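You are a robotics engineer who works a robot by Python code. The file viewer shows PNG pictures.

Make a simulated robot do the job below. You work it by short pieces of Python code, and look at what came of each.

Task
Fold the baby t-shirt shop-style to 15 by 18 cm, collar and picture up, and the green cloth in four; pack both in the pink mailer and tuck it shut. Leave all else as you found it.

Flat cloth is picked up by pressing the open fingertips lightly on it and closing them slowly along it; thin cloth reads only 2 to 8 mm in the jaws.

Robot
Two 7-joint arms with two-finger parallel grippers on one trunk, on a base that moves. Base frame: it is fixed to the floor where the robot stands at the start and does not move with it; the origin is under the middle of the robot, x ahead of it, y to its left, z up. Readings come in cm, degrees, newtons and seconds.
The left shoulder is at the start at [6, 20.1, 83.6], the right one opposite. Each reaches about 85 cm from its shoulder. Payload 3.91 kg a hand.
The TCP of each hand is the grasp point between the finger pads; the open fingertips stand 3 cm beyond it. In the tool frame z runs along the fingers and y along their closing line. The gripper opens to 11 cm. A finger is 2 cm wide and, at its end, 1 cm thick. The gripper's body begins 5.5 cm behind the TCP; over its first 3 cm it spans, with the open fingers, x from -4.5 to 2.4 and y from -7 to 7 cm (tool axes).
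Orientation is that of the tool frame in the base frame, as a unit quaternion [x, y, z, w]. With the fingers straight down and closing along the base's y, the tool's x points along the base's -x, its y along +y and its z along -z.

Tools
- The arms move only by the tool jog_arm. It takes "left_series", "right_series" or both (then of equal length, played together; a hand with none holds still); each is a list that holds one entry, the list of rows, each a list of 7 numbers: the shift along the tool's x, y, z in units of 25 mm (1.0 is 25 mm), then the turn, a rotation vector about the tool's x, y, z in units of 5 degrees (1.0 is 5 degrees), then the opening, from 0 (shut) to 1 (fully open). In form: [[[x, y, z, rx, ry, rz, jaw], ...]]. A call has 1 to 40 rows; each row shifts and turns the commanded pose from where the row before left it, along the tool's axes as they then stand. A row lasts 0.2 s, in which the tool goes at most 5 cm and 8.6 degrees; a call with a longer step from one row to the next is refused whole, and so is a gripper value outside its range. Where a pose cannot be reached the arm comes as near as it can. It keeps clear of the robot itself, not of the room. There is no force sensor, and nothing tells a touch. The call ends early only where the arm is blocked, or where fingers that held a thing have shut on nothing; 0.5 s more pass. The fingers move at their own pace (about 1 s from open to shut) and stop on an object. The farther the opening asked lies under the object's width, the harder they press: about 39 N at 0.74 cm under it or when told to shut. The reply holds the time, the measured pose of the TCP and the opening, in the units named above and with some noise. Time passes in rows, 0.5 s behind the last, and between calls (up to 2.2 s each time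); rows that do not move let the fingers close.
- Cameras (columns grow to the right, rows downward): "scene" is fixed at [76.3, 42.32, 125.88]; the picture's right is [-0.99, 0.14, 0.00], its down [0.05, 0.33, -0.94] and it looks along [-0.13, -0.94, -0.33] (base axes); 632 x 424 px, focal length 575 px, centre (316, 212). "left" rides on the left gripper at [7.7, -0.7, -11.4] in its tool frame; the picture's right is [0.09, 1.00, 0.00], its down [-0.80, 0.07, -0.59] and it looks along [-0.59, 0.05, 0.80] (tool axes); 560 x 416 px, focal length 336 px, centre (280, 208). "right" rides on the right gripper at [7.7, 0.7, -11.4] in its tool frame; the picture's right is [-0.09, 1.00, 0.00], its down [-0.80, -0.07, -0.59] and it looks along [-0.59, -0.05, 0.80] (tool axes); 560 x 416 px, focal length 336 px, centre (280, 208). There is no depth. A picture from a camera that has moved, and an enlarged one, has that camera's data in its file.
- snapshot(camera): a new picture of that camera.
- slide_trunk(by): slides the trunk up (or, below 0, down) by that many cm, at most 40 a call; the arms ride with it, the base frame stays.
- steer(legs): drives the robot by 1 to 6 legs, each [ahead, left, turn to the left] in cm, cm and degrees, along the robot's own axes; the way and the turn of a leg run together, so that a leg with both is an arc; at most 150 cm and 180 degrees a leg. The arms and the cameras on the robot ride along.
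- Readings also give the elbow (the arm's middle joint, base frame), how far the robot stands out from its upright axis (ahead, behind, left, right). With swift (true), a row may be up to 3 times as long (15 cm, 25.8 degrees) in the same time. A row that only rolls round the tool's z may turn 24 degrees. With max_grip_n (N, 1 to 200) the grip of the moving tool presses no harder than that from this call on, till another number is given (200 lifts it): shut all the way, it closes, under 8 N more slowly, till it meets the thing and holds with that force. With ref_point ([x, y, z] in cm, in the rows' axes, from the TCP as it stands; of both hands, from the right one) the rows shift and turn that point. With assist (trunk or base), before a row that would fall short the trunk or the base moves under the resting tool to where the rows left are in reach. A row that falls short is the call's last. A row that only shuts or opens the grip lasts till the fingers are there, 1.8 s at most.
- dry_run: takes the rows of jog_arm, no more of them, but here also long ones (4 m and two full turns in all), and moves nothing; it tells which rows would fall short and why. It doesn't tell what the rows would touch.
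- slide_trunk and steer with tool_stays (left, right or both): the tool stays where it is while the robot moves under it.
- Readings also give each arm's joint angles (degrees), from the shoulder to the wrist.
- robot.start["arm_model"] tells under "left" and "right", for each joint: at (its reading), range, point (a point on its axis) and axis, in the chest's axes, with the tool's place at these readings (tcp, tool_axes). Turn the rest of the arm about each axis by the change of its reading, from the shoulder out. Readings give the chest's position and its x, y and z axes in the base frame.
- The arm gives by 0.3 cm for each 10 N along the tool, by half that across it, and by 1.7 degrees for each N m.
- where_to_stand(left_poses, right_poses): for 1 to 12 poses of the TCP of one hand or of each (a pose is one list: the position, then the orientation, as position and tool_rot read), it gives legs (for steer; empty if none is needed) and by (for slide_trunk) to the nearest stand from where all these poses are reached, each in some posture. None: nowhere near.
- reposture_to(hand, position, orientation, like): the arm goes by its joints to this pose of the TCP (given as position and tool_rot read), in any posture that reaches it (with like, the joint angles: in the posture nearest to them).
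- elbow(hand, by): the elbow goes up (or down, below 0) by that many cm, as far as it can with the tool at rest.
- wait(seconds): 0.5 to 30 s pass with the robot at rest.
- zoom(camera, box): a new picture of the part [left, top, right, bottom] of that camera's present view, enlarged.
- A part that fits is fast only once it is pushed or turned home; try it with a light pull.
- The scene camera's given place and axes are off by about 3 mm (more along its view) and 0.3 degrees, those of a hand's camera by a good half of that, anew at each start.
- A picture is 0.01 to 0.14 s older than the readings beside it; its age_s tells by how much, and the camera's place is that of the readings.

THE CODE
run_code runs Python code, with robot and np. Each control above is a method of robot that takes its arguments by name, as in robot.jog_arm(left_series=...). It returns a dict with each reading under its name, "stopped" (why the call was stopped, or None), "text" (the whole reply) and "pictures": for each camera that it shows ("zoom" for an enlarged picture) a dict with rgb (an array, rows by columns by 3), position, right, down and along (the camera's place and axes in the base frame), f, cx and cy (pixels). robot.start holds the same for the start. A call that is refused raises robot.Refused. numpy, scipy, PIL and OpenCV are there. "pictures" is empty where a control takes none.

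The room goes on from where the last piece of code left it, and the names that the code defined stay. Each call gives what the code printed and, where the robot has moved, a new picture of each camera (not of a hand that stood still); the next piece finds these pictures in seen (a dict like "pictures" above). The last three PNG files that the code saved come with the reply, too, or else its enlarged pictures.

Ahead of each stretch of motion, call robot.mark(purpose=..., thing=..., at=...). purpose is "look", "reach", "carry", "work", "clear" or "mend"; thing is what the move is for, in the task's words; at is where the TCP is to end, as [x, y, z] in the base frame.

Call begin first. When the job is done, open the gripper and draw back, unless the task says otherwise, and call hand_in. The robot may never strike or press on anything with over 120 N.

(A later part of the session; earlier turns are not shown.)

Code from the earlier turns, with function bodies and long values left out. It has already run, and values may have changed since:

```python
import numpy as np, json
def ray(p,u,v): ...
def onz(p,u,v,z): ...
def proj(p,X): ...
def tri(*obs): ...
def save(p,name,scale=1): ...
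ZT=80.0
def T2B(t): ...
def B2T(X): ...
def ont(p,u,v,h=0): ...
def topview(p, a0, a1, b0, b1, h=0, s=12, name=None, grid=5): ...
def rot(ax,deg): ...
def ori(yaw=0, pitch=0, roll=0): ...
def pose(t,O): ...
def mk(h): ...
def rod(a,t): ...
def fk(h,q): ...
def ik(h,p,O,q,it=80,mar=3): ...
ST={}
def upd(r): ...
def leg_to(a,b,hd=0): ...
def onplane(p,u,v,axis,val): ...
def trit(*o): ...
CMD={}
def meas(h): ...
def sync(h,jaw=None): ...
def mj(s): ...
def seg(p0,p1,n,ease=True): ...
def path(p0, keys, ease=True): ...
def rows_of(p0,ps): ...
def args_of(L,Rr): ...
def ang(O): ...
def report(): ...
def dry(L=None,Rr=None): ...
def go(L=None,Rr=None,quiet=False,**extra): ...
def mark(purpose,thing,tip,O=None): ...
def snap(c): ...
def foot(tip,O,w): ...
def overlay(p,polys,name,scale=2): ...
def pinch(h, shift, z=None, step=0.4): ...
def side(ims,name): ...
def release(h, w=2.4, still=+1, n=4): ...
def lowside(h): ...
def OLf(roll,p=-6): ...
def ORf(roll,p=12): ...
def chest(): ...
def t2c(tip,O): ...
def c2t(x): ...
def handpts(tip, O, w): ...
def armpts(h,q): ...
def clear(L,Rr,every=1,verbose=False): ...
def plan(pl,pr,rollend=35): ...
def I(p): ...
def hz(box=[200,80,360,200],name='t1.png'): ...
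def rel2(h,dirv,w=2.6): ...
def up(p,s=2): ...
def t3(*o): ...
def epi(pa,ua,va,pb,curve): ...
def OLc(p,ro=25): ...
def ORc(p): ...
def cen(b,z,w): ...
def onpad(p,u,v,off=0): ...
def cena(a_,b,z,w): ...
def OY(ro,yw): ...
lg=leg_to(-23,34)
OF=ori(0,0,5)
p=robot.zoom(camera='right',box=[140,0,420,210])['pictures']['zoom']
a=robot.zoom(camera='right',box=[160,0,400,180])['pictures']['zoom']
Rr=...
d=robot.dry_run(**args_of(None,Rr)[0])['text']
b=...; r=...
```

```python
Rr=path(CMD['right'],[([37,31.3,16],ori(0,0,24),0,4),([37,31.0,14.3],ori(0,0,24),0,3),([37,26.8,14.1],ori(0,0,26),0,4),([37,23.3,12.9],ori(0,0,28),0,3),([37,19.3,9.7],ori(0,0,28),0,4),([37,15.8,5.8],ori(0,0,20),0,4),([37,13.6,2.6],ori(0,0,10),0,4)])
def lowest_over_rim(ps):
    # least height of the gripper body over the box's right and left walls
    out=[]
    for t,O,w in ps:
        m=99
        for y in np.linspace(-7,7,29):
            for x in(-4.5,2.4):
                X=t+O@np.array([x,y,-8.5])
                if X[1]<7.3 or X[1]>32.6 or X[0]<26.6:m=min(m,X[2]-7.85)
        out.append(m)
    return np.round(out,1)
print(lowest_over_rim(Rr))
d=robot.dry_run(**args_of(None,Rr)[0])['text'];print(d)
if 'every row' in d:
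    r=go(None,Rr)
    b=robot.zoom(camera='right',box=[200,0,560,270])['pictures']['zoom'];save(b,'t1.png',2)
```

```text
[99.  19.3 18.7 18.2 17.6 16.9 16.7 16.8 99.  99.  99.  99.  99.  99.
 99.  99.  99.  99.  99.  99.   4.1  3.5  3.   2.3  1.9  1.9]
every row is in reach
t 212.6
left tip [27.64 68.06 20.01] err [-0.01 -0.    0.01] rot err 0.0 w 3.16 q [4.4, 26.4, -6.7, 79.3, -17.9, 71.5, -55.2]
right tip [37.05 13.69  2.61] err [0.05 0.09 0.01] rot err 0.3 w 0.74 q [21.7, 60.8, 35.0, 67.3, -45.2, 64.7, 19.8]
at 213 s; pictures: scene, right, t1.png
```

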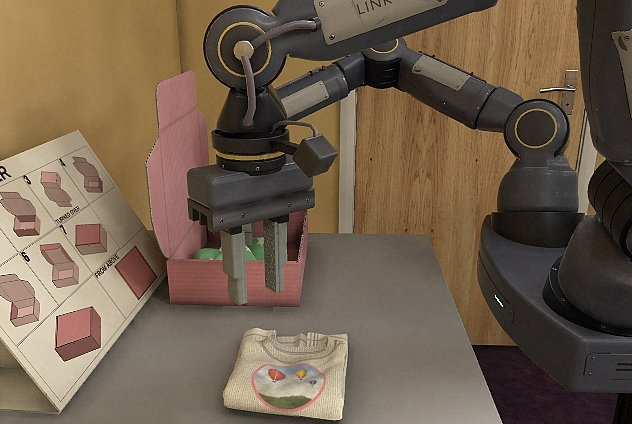

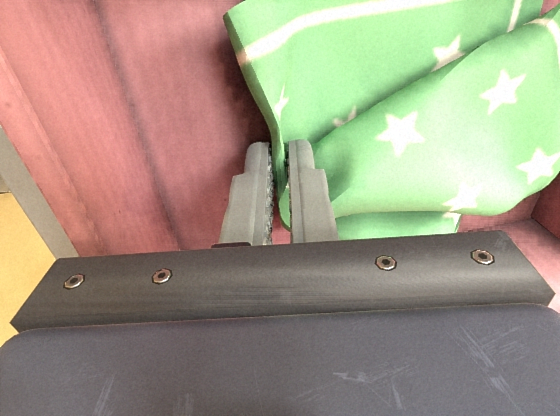

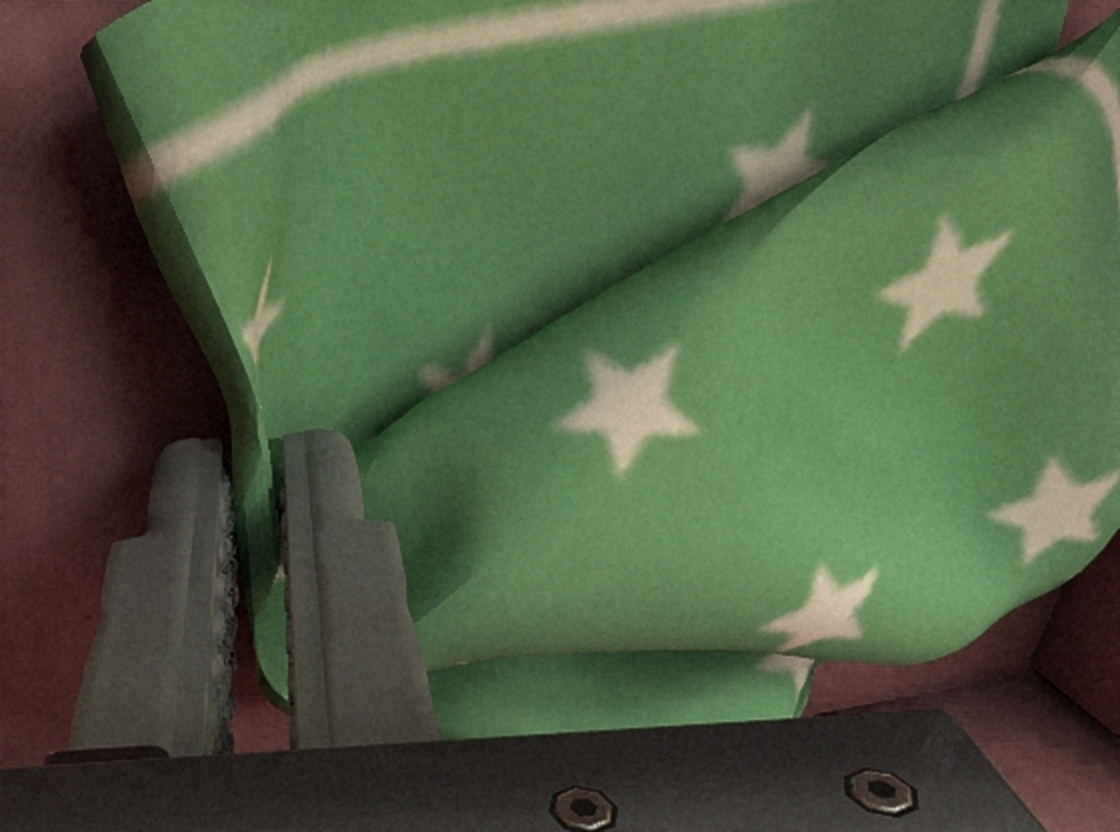

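```python
L=path(CMD['left'],[([36,44,21],ori(-90,0,-18),3.4,10)])
d=robot.dry_run(**args_of(L,None)[0])['text'];print(d);clear(L,None,every=3)
if 'every row' in d:
    mark("look","green cloth",[36,44,21],ori(-90,0,-18))
    r=go(L,None)
    b=robot.zoom(camera='left',box=[170,90,410,270])['pictures']['zoom'];save(b,'t1.png',2)
```

```text
every row is in reach
arm gap [28.7 28.7 28.7 25.3] q [ -4.  45.  10.  61. -10.  75. -76.] [ 22.  61.  35.  67. -45.  65.  20.]
t 215.1
left tip [35.95 43.91 20.98] err [-0.05 -0.09 -0.02] rot err 0.1 w 3.43 q [-3.9, 44.1, 10.7, 61.9, -9.9, 75.0, -75.7]
right tip [37.04 13.68  2.63] err [0.04 0.08 0.03] rot err 0.3 w 0.74 q [21.7, 60.8, 35.1, 67.5, -45.2, 64.7, 19.8]
at 215 s; pictures: scene, left, t1.png
```

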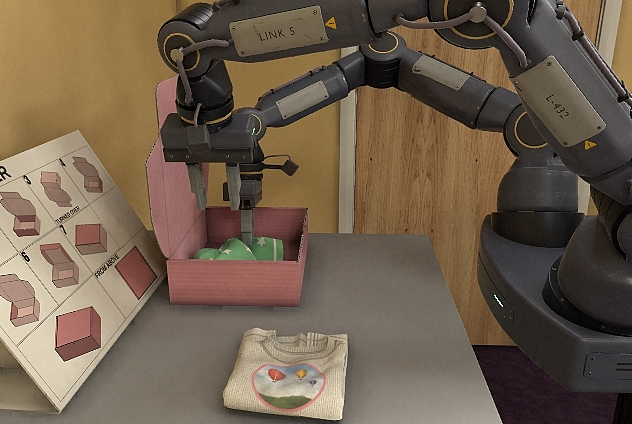

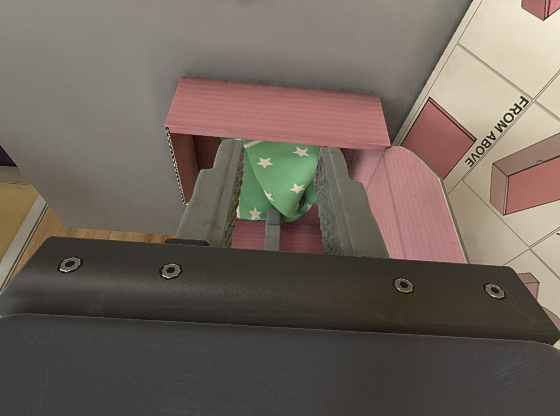

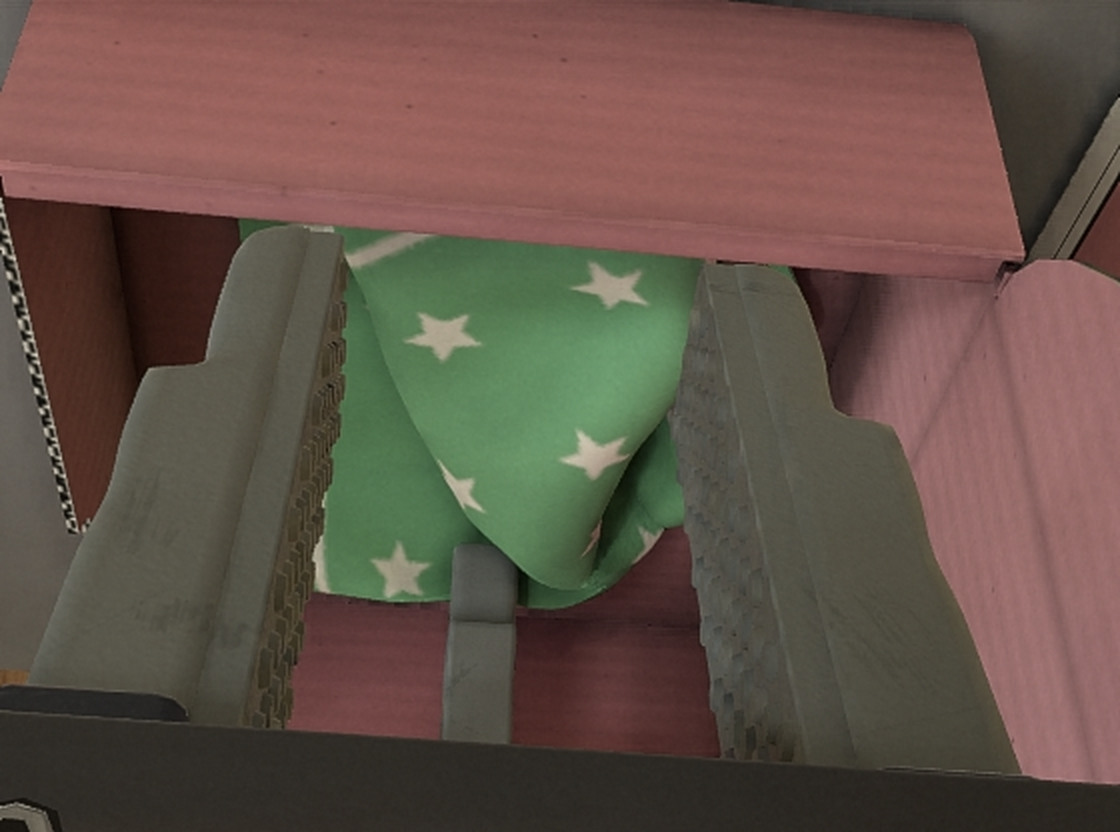

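```python
mark("mend","green cloth",[37,38,17],ori(0,0,15))
L=path(CMD['left'],[([31,70,22],ori(-90,0,-20),5,12)])
Rr=path(CMD['right'],[([37,16,9],ori(0,0,14),0,4),([37,23,20],ori(0,0,15),0,5),([37,31,25],ori(0,0,15),0,4),([37,38,24],ori(0,0,15),0,4),([37,39,18],ori(0,0,15),0,4)])
d=robot.dry_run(**args_of(L,Rr)[0])['text'];print(d);clear(L,Rr,every=2)
if 'every row' in d:
    r=go(L,Rr)
    b=robot.zoom(camera='scene',box=[170,170,340,330])['pictures']['zoom'];save(b,'t1.png',1)
    b=robot.zoom(camera='left',box=[170,90,410,270])['pictures']['zoom'];save(b,'t2.png',1)
```

```text
every row is in reach
arm gap [25.7 27.7 28.7 28.7 28.7 28.7 28.7 28.7 26.9 26.  25.9] q [  24.   35.   10.   59.   -6.   87. -106.] [ -9.  64.  39.  48. -40.  80.  39.]
t 220.5
left tip [31.03 69.98 21.98] err [ 0.03 -0.02 -0.02] rot err 0.2 w 4.84 q [23.9, 35.0, 9.9, 59.0, -5.9, 86.2, -105.2]
right tip [36.98 39.08 17.98] err [-0.02  0.08 -0.02] rot err 0.3 w 0.74 q [-8.8, 63.8, 39.5, 49.0, -40.1, 79.6, 38.9]
at 221 s; pictures: scene, right, left, t1.png, t2.png
```

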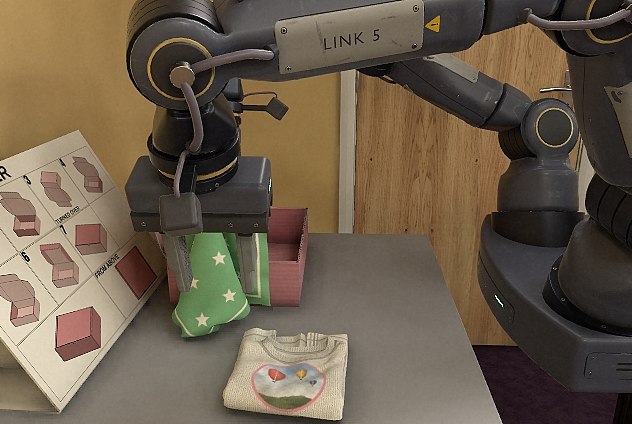

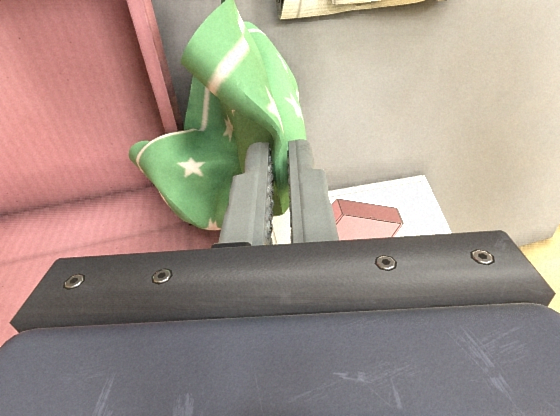

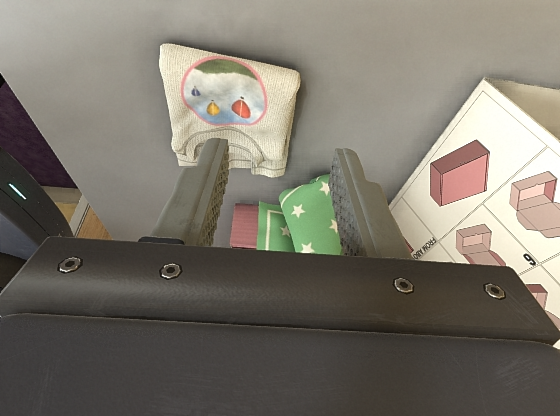

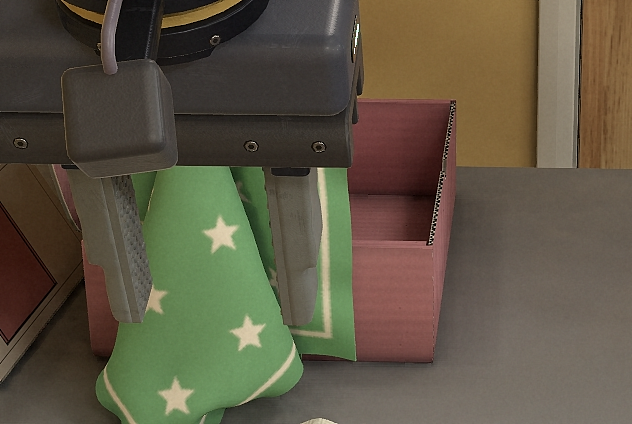

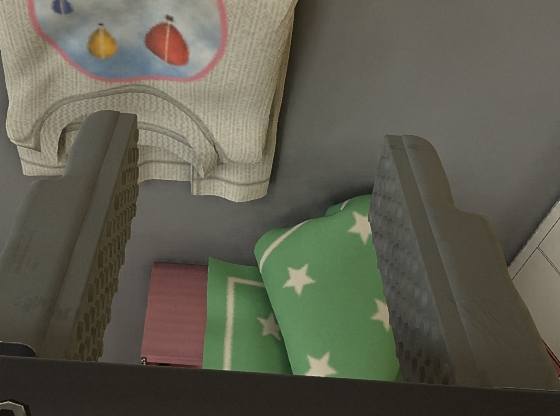

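```python
a=robot.zoom(camera='right',box=[120,0,340,240])['pictures']['zoom'];save(a,'t1.png',2)
b=robot.zoom(camera='scene',box=[160,225,290,345])['pictures']['zoom'];save(b,'t2.png',2)
c=robot.zoom(camera='left',box=[240,165,360,260])['pictures']['zoom'];save(c,'t3.png',1)
```

```text
at 221 s; pictures: t1.png, t2.png, t3.png
```

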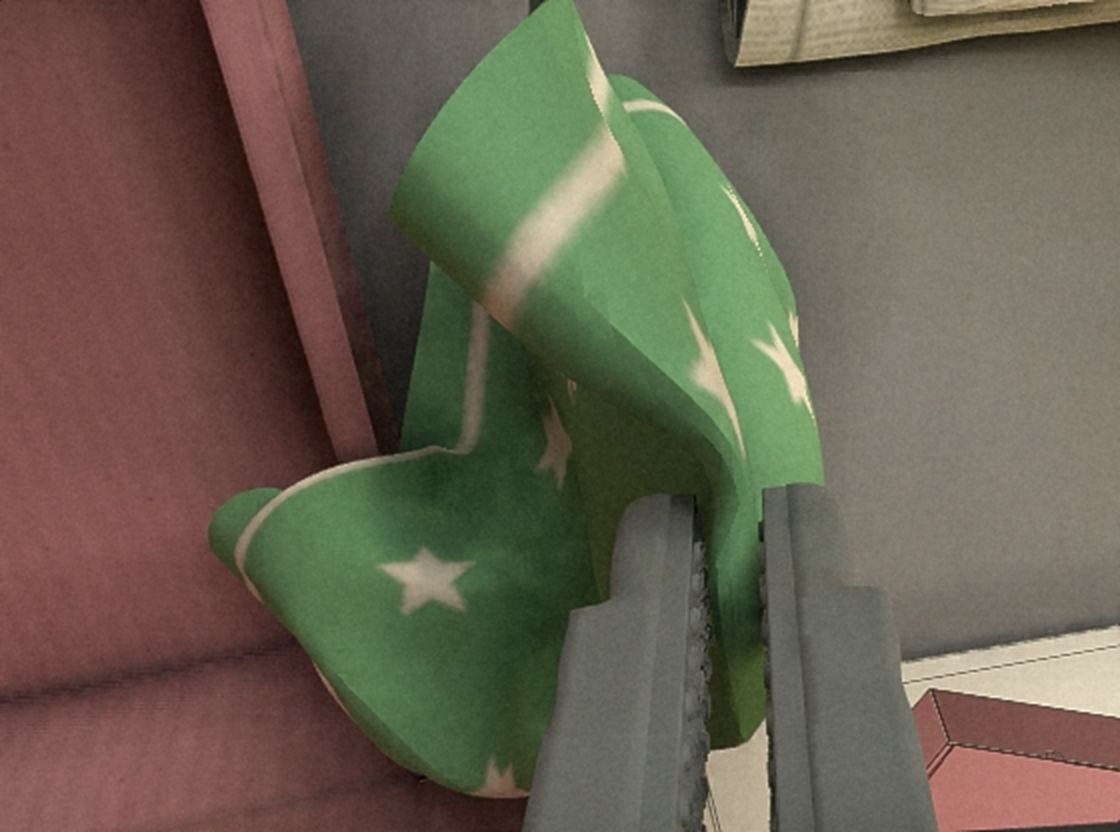

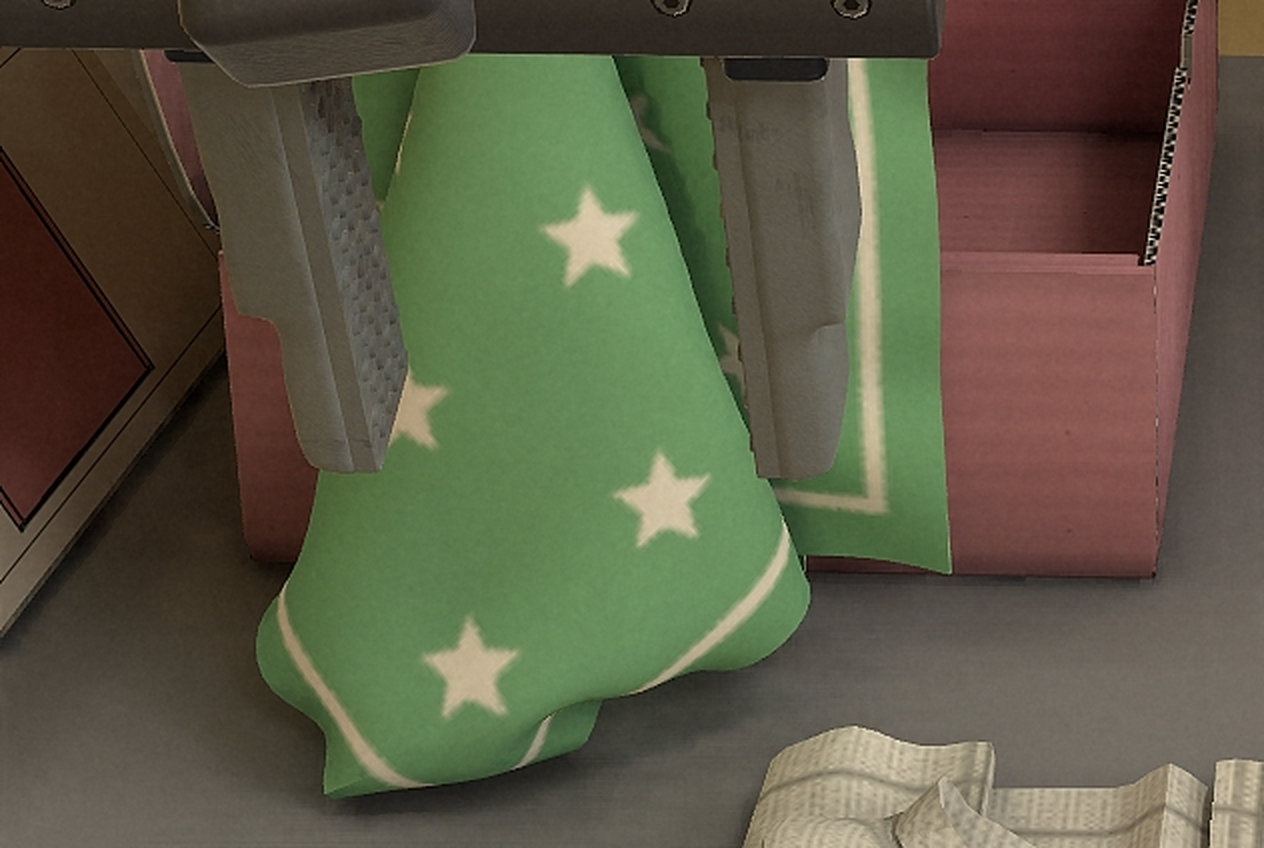

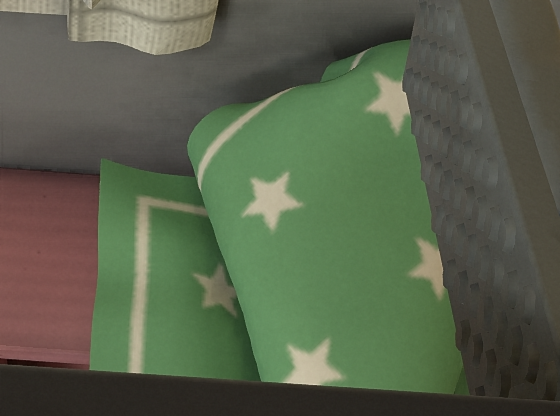

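```python
print(CMD)
ps=snap('scene'); pl=snap('left'); pr=snap('right')
save(ps,'s.png',2); save(pl,'l.png',2); save(pr,'r.png',2)
```

```text
{'left': (array([31., 70., 22.]), array([[-0.  ,  1.  ,  0.  ],
       [ 0.94,  0.  , -0.34],
       [-0.34, -0.  , -0.94]]), 5.0), 'right': (array([37., 39., 18.]), array([[-1.  ,  0.  ,  0.  ],
       [ 0.  ,  0.97,  0.26],
       [ 0.  ,  0.26, -0.97]]), 0.0)}
at 221 s; pictures: s.png, l.png, r.png
```

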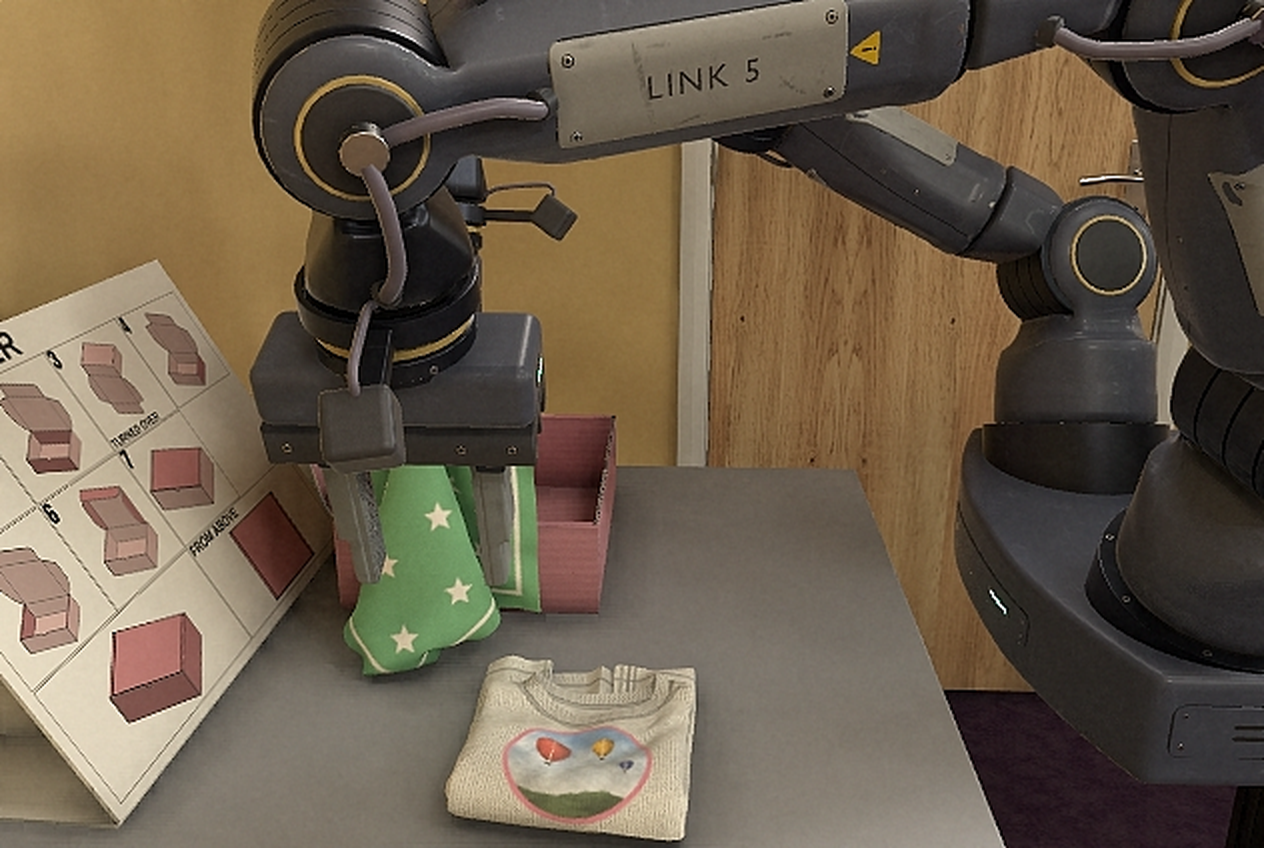

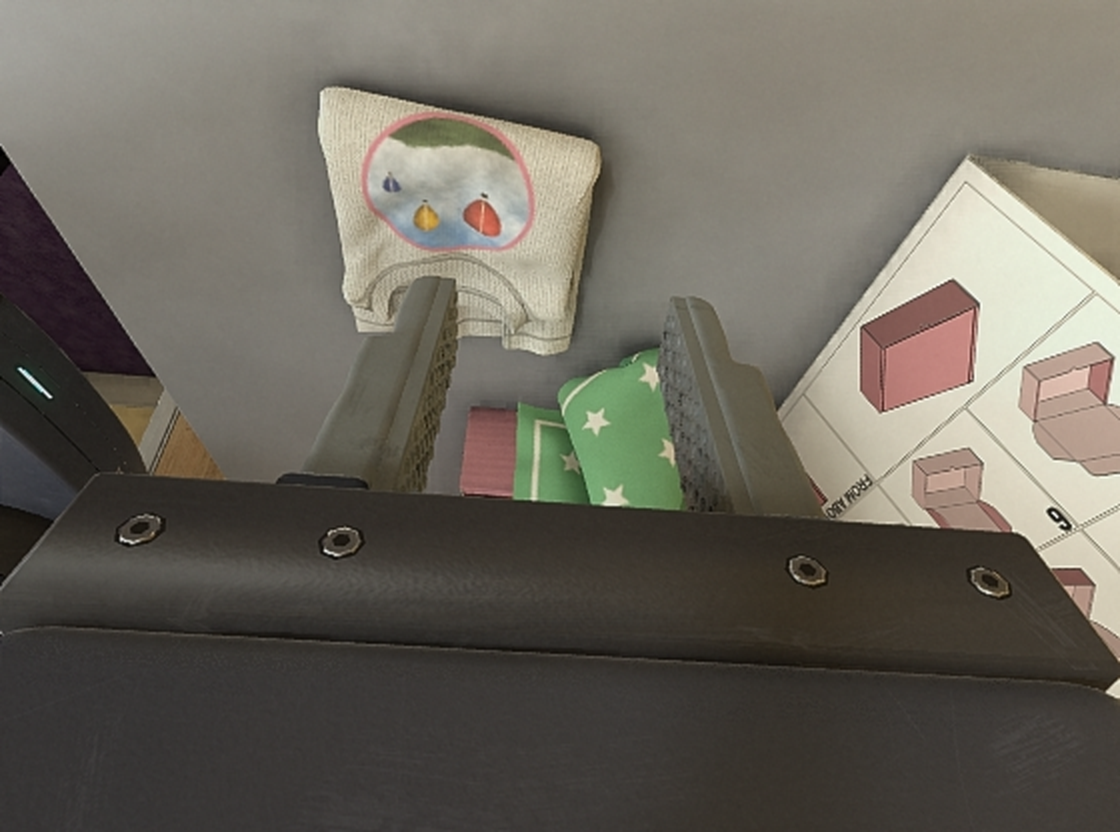

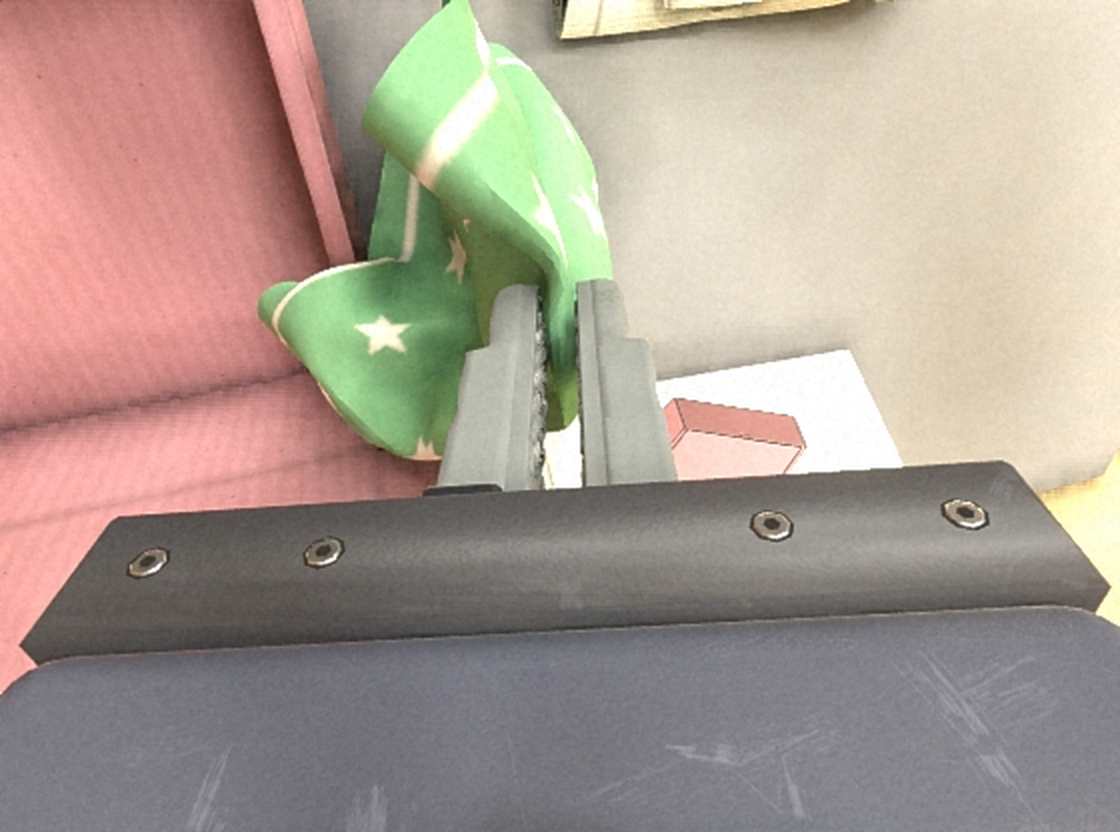

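```python
Rr=path(CMD['right'],[((34.5,38,28),ori(0,0,8),0,5),((27,28,34),ori(0,0,0),0,6)])
dry(None,Rr)
ok='every row' in robot.dry_run(**args_of(None,Rr)[0])['text']
if ok:
    mark('mend','green cloth',(17,24.5,34))
    go(None,Rr)
    leg=leg_to(-33,30,0);print(leg)
    r=upd(robot.steer(legs=[leg]));print(r['stopped']);sync('left');sync('right');report()
    x,y,h=ST['robot x, y, heading'];print(B2T([x,y,0]),h)
```

```text
right_series 11 rows; max step 3.1 cm 1.4 deg
every row is in reach
t 223.3
left tip [31.01 69.95 22.02] err [ 0.01 -0.05  0.02] rot err 0.2 w 4.84 q [23.8, 35.0, 9.9, 58.7, -5.9, 86.4, -105.2]
right tip [26.91 28.05 34.02] err [-0.09  0.05  0.02] rot err 0.4 w 0.74 q [-9.2, 38.3, 39.1, 60.9, -38.1, 100.8, 41.1]
[-9.787104883780632, -3.588693420914758, 0.2000000000000003]
None
left tip [20.98 66.65 22.04] err [0. 0. 0.] rot err 0.0 w 4.84 q [23.8, 35.0, 9.9, 58.8, -5.9, 86.4, -105.2]
right tip [17.09 24.76 34.03] err [0. 0. 0.] rot err 0.0 w 0.74 q [-9.3, 38.4, 39.1, 60.8, -38.1, 100.9, 41.1]
[-33.1   30.18 -80.  ] -9.8
at 226 s; pictures: scene, right, left
```

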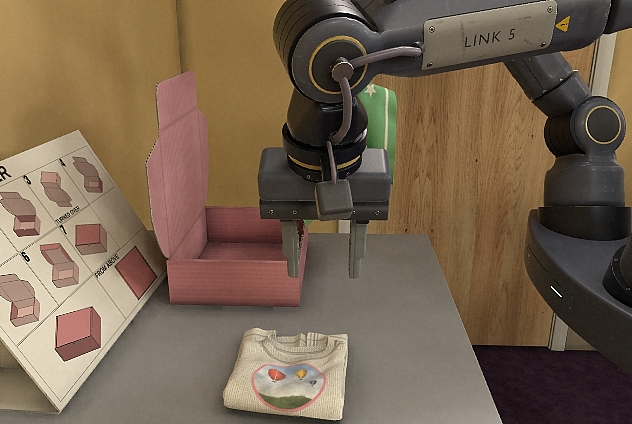

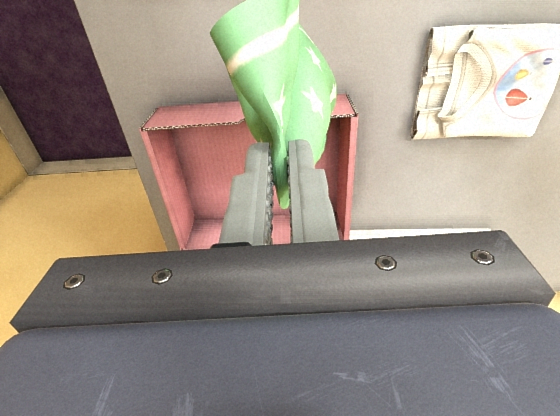

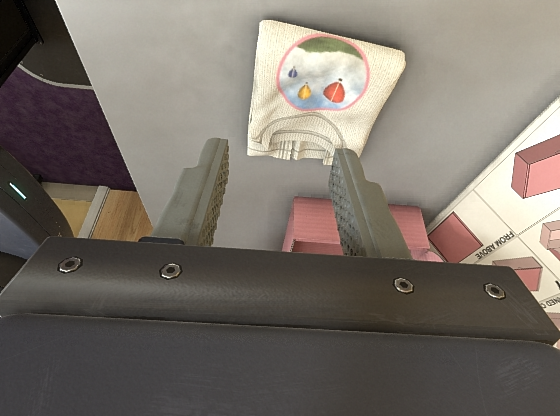

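```python
Rr=path(CMD['right'],[((12,21,26.5),ori(0,0,0),0,4),((6.5,18,18.5),ori(0,0,0),0,5),((0.5,16,9.5),ori(0,0,0),0,6)])
L=path(CMD['left'],[((19,54,21),ori(-90,0,-25),4,7),((17,42,17),ori(-90,0,-35),3.5,8)])
dry(L,Rr);clear(L,Rr,2)
ok='every row' in robot.dry_run(**args_of(L,Rr)[0])['text']
if ok:
    mark('mend','green cloth',(0.5,16,9.5))
    go(L,Rr)
```

```text
left_series 15 rows; max step 2.4 cm 1.3 deg
right_series 15 rows; max step 3.2 cm 0.2 deg
every row is in reach
arm gap [28.7 28.7 28.7 27.9 25.8 23.6 21.8 21.3] q [ 14.  33.  18.  91.   6.  57. -92.] [ 14.  24.  34. 127. -45.  49.  54.]
t 233.0
left tip [17.04 42.08 16.96] err [ 0.04  0.08 -0.04] rot err 0.2 w 3.55 q [14.3, 32.7, 18.7, 91.2, 5.8, 57.3, -91.8]
right tip [ 0.48 16.02  9.51] err [-0.02  0.02  0.01] rot err 0.2 w 0.74 q [11.9, 23.7, 33.0, 127.7, -44.2, 48.7, 54.4]
at 233 s; pictures: scene, right, left
```

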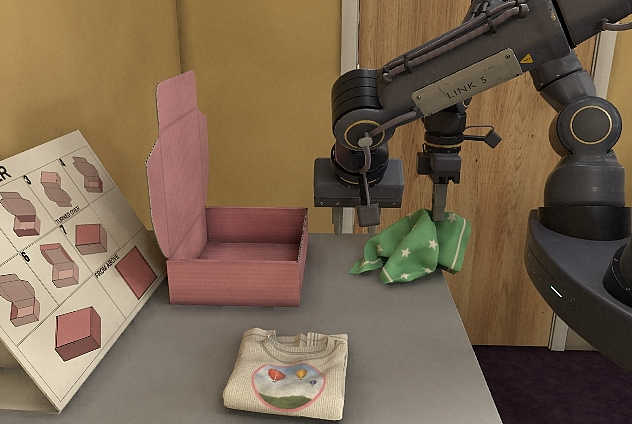

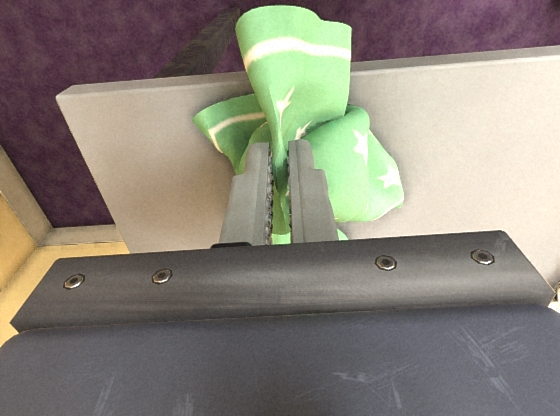

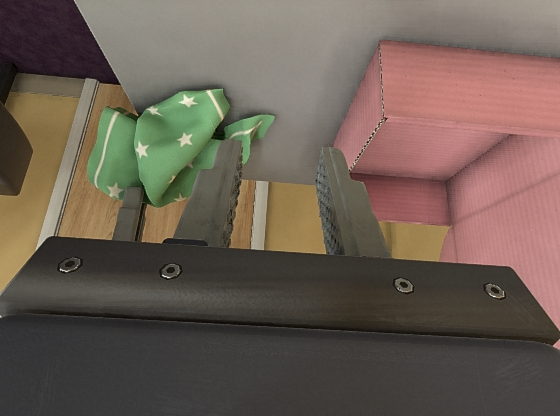

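```python
ps=snap('scene');pl=snap('left');pr=snap('right')
zs=robot.zoom(camera='scene',box=[335,190,485,300])['pictures']['zoom']
zl=robot.zoom(camera='left',box=[80,70,290,225])['pictures']['zoom']
zr=robot.zoom(camera='right',box=[170,0,430,250])['pictures']['zoom']
for z in(zs,zl,zr):print(z['rgb'].shape)
save(zs,'s.png',2);save(zl,'l.png',2);save(zr,'r.png',2)
```

```text
(424, 632, 3)
(416, 560, 3)
(416, 560, 3)
at 233 s; pictures: s.png, l.png, r.png
```

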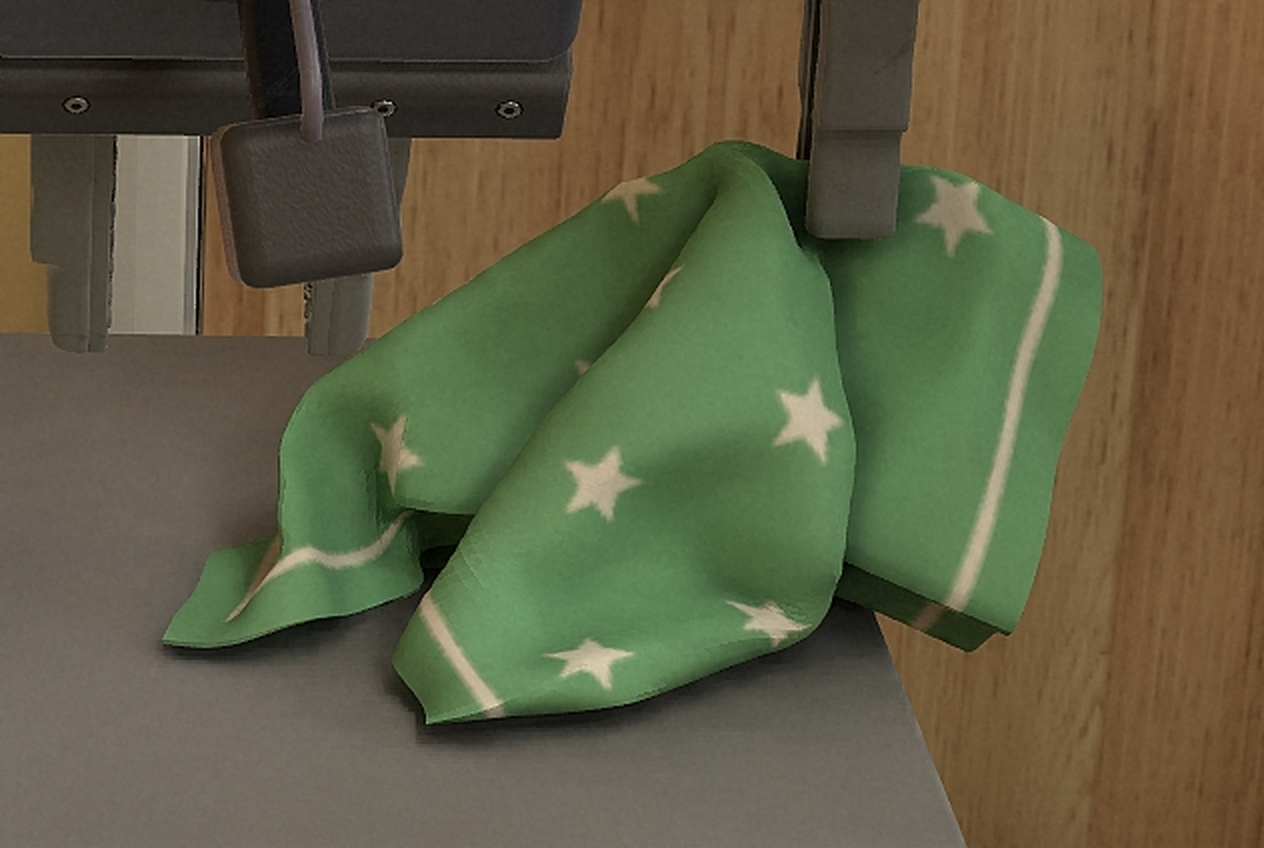

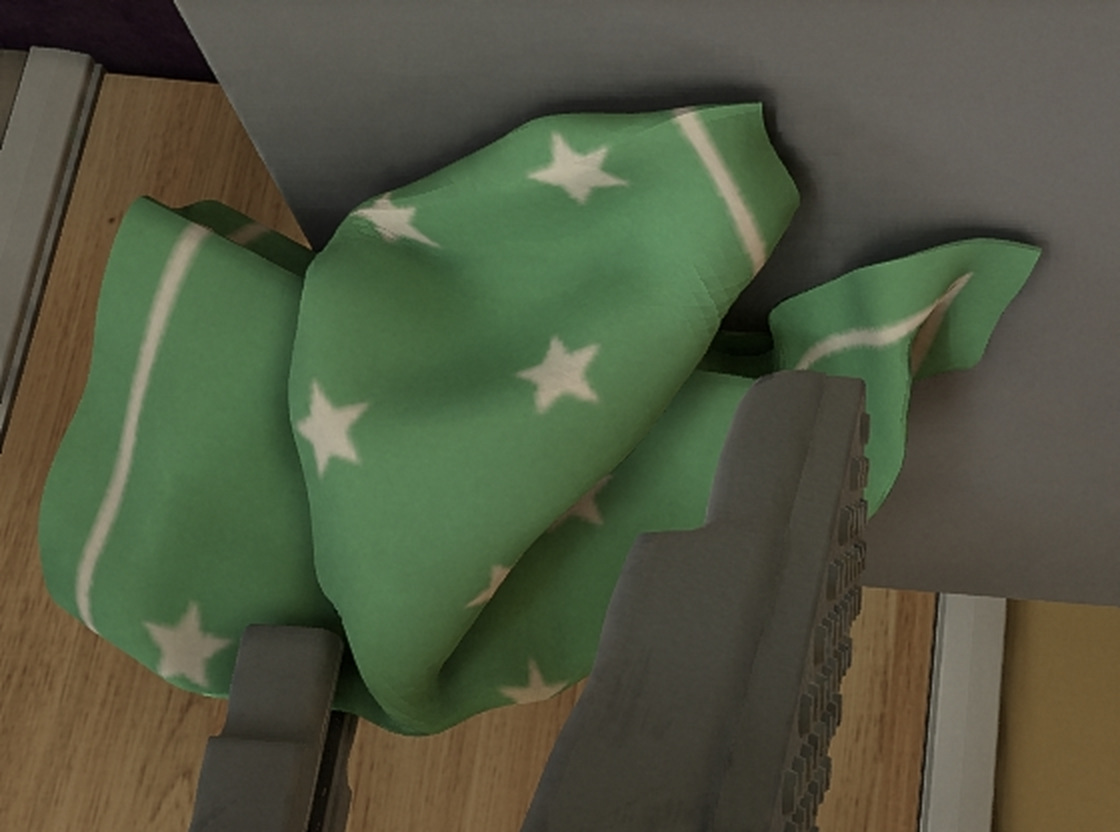

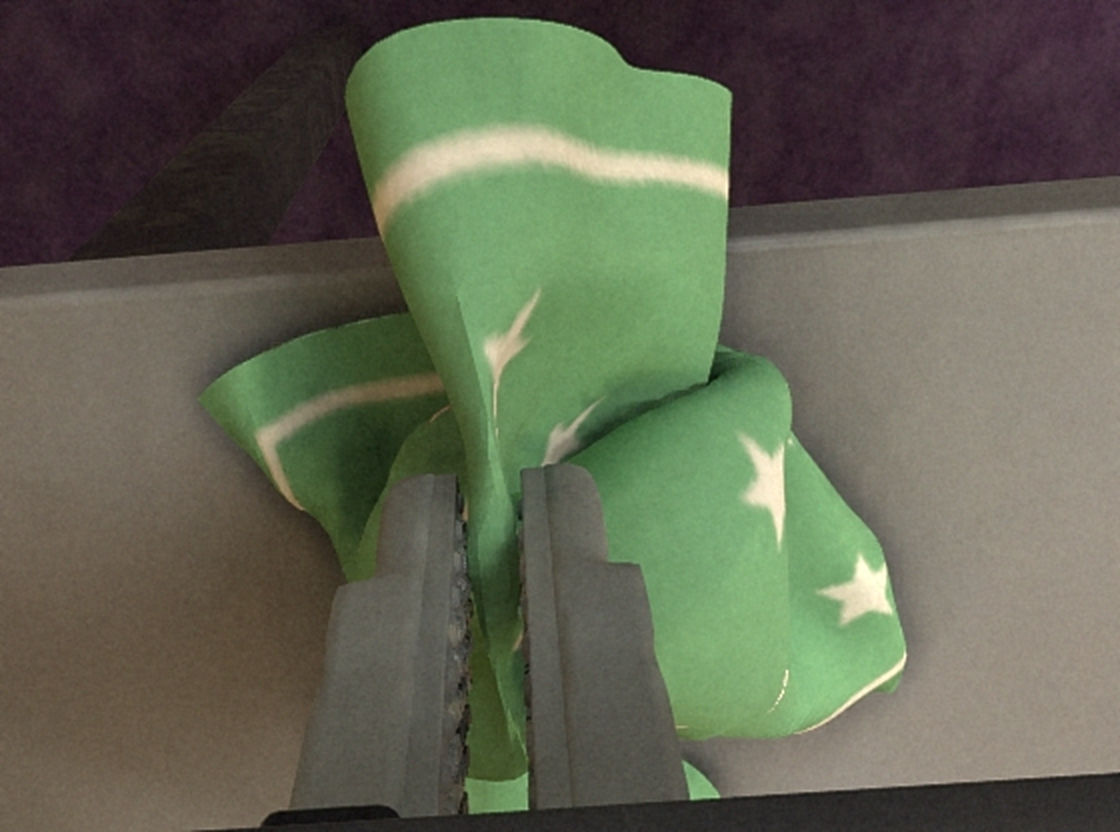

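```python
pairs={'X':((163,640),(1040,248)),'Xstripe':((228,620),(970,274)),'e1':((215,550),(980,366)),'e2':((420,590),(772,310)),'cone':((428,722),(760,103)),'cone2':((393,660),(800,198)),'st1':((600,482),(560,375)),'st2':((590,662),(578,168)),'loop':((1010,633),(140,197))}
for k,(a,b) in pairs.items():
    print(k,*t3((zs,*a),(zl,*b)),' left-on-table',ont(zl,b[0]/2,b[1]/2,0.15))
for k,(u,v) in {'Y':(203,400),'Ystripe':(258,437),'Yshort':(300,510),'Yshort2':(345,580),'Ylong':(300,335),'Ylong2':(412,313),'edgeL':(100,297),'edgeR':(1000,232)}.items():
    print(k,ont(zr,u/2,v/2,0.15))
side([topview(pl,-8,28,0,36,0.15,16,None,5),topview(pr,-8,28,0,36,0.15,16,None,5)],'t1.png')
```

```text
X [17.33 19.56 -0.55] [0.22, 0.22]  left-on-table [17.1  20.69  0.15]
Xstripe [15.68 18.13 -0.62] [0.23, 0.23]  left-on-table [15.48 19.36  0.15]
e1 [15.95 13.15 -0.96] [0.15, 0.15]  left-on-table [15.83 15.11  0.15]
e2 [10.76 16.4  -0.35] [0.33, 0.33]  left-on-table [10.55 17.    0.15]
cone [11.31 25.5   0.43] [0.27, 0.27]  left-on-table [10.98 25.03  0.15]
cone2 [11.93 22.47  0.53] [0.26, 0.26]  left-on-table [11.59 21.82  0.15]
st1 [ 7.46 23.17  5.64] [0.28, 0.28]  left-on-table [ 4.45 12.79  0.15]
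st2 [ 7.61 24.72  1.73] [0.28, 0.28]  left-on-table [ 6.69 22.21  0.15]
loop [-2.42 22.16  1.54] [0.29, 0.29]  left-on-table [-3.94 19.59  0.15]
Y [1.67 9.55 0.15]
Ystripe [ 2.64 10.58  0.15]
Yshort [ 4.54 11.18  0.15]
Yshort2 [ 6.52 11.91  0.15]
Ylong [ 0.43 11.97  0.15]
Ylong2 [ 0.18 14.41  0.15]
edgeL [-0.73  7.95  0.15]
edgeR [-0.39 26.49  0.15]
at 233 s; pictures: t1.png
```

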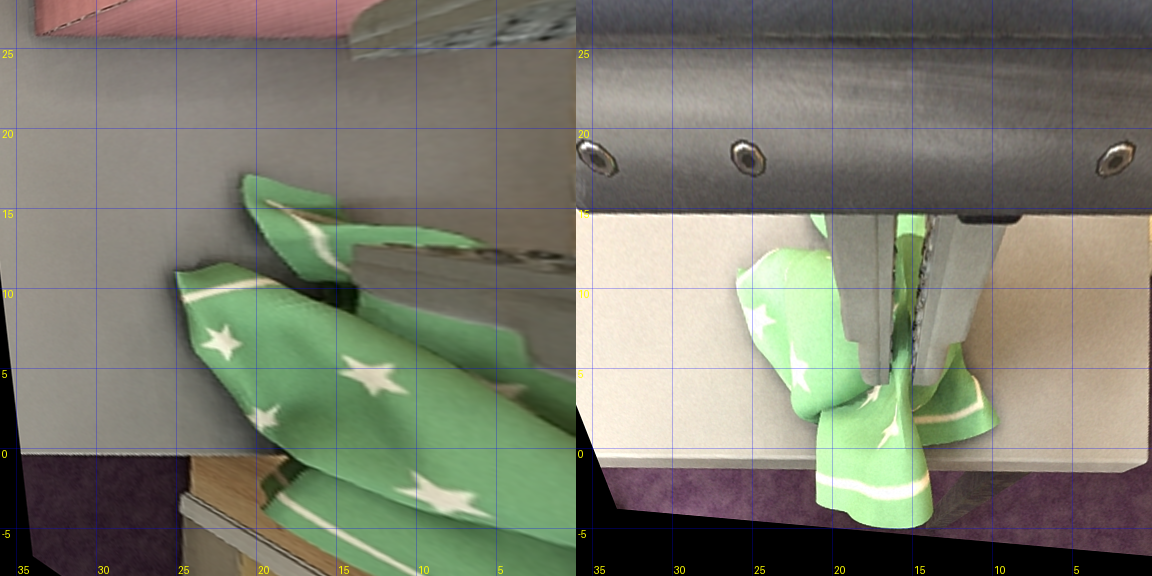

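```python
Rr=path(CMD['right'],[((0.8,20.5,7.8),ori(0),0,3),((1.0,23.5,5.0),ori(0),0,3)])
Rr+=path(Rr[-1],[((1.0,23.5,5.0),ori(0),2.0,2),((1.0,23.5,5.2),ori(0),3.0,2)])
Rr+=path(Rr[-1],[((1.2,22.5,10.5),ori(5),3.0,3),((2.2,16,11),ori(18),3.0,3),((2.8,11.5,7),ori(26),3.0,4)])
dry(None,Rr);clear(None,Rr,2)
ok='every row' in robot.dry_run(**args_of(None,Rr)[0])['text']
if ok:
    mark('mend','green cloth',(2.8,11.5,7),ori(26))
    go(None,Rr)
    pl=snap('left');pr=snap('right');ps=snap('scene')
    side([topview(pl,-8,28,0,36,0.15,16,None,5),topview(pr,-8,28,0,36,0.15,16,None,5)],'t1.png')
    zs=robot.zoom(camera='scene',box=[335,200,485,310])['pictures']['zoom'];save(zs,'s.png',2)
```

```text
right_series 20 rows; max step 2.7 cm 4.3 deg
every row is in reach
arm gap [20.5 17.2 15.1 14.7 14.7 14.8 15.7 19.1 22.3 24.3] q [ 14.  33.  19.  91.   6.  57. -92.] [ 24.  28.  35. 125. -51.  48.  23.]
t 237.9
left tip [17.04 42.06 16.97] err [ 0.04  0.06 -0.03] rot err 0.2 w 3.55 q [14.4, 32.8, 18.7, 91.3, 5.8, 57.3, -91.9]
right tip [ 2.76 11.53  7.  ] err [-0.04  0.03  0.  ] rot err 0.2 w 3.04 q [23.4, 27.6, 34.7, 125.3, -51.2, 47.9, 23.5]
at 238 s; pictures: scene, right, t1.png, s.png
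```

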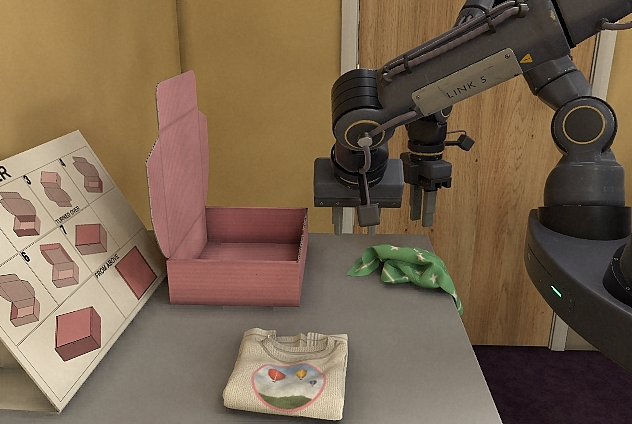

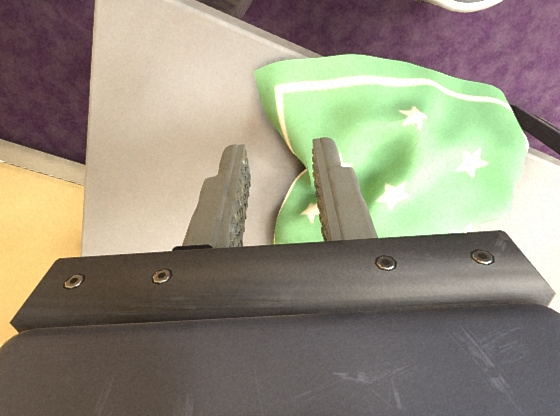

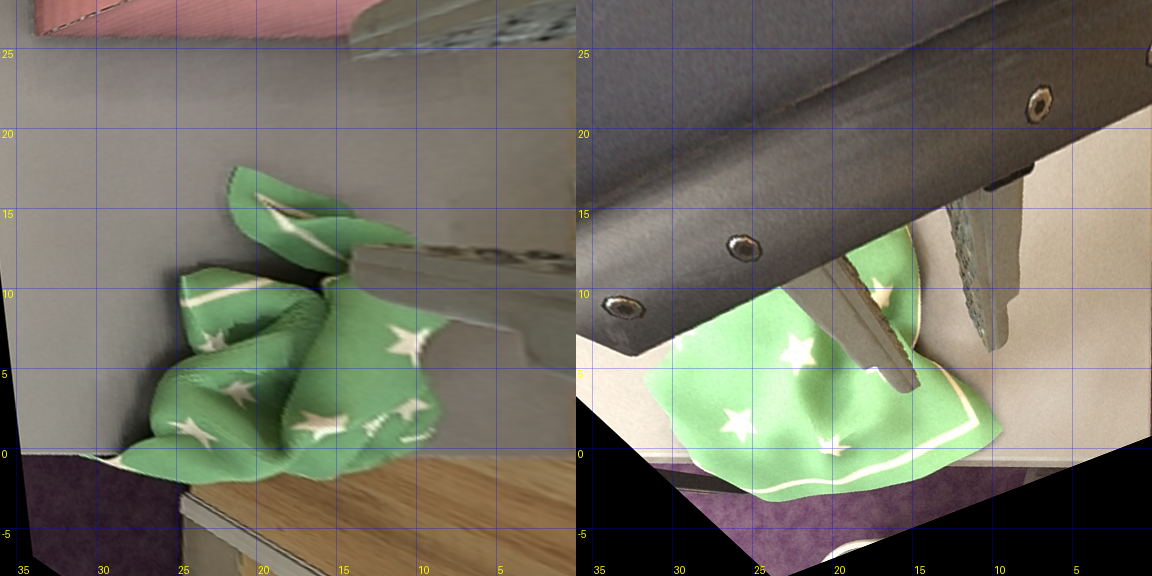

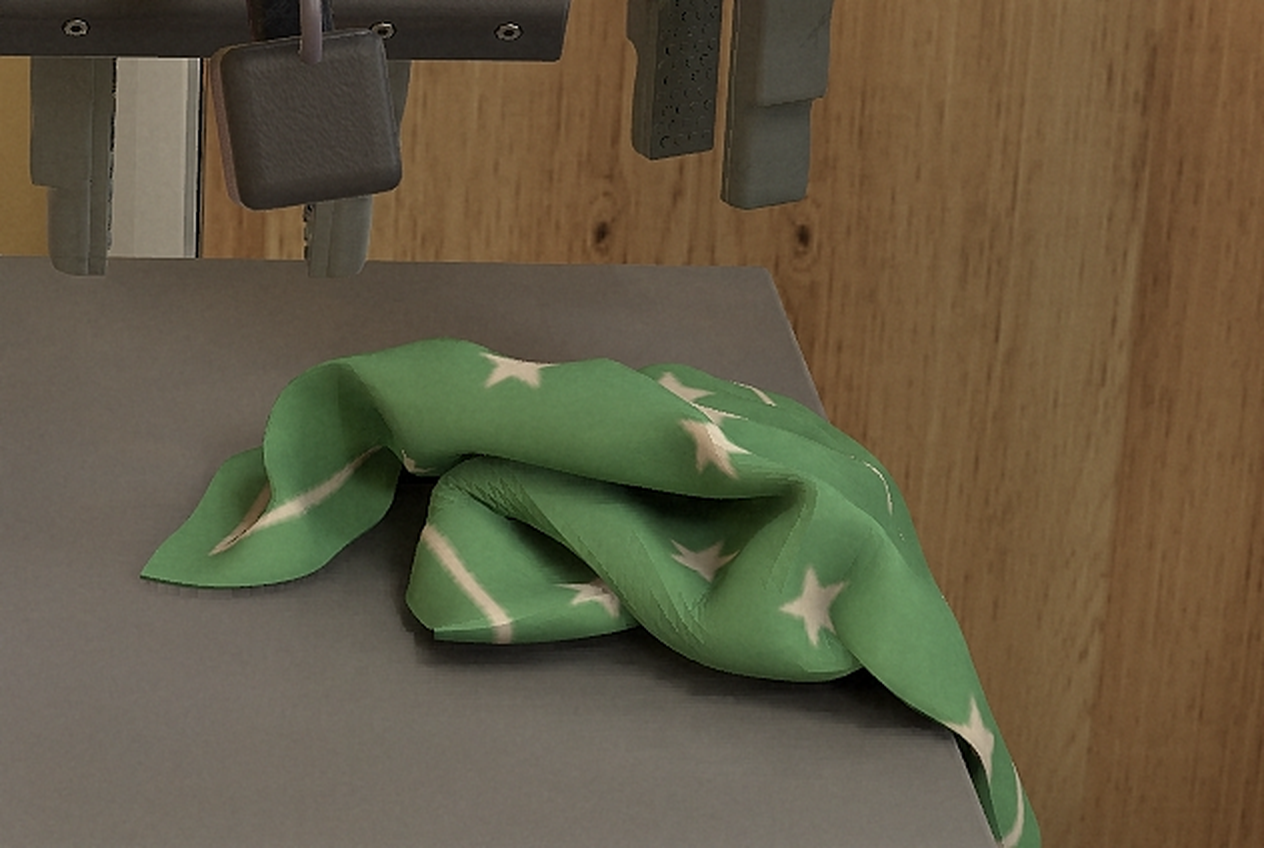

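```python
zs=robot.zoom(camera='scene',box=[390,240,510,330])['pictures']['zoom'];save(zs,'s.png',2)
zl=robot.zoom(camera='left',box=[60,30,290,200])['pictures']['zoom'];save(zl,'l.png',2)
zr=robot.zoom(camera='right',box=[230,20,560,260])['pictures']['zoom'];save(zr,'r.png',2)
```

```text
at 238 s; pictures: s.png, l.png, r.png
```

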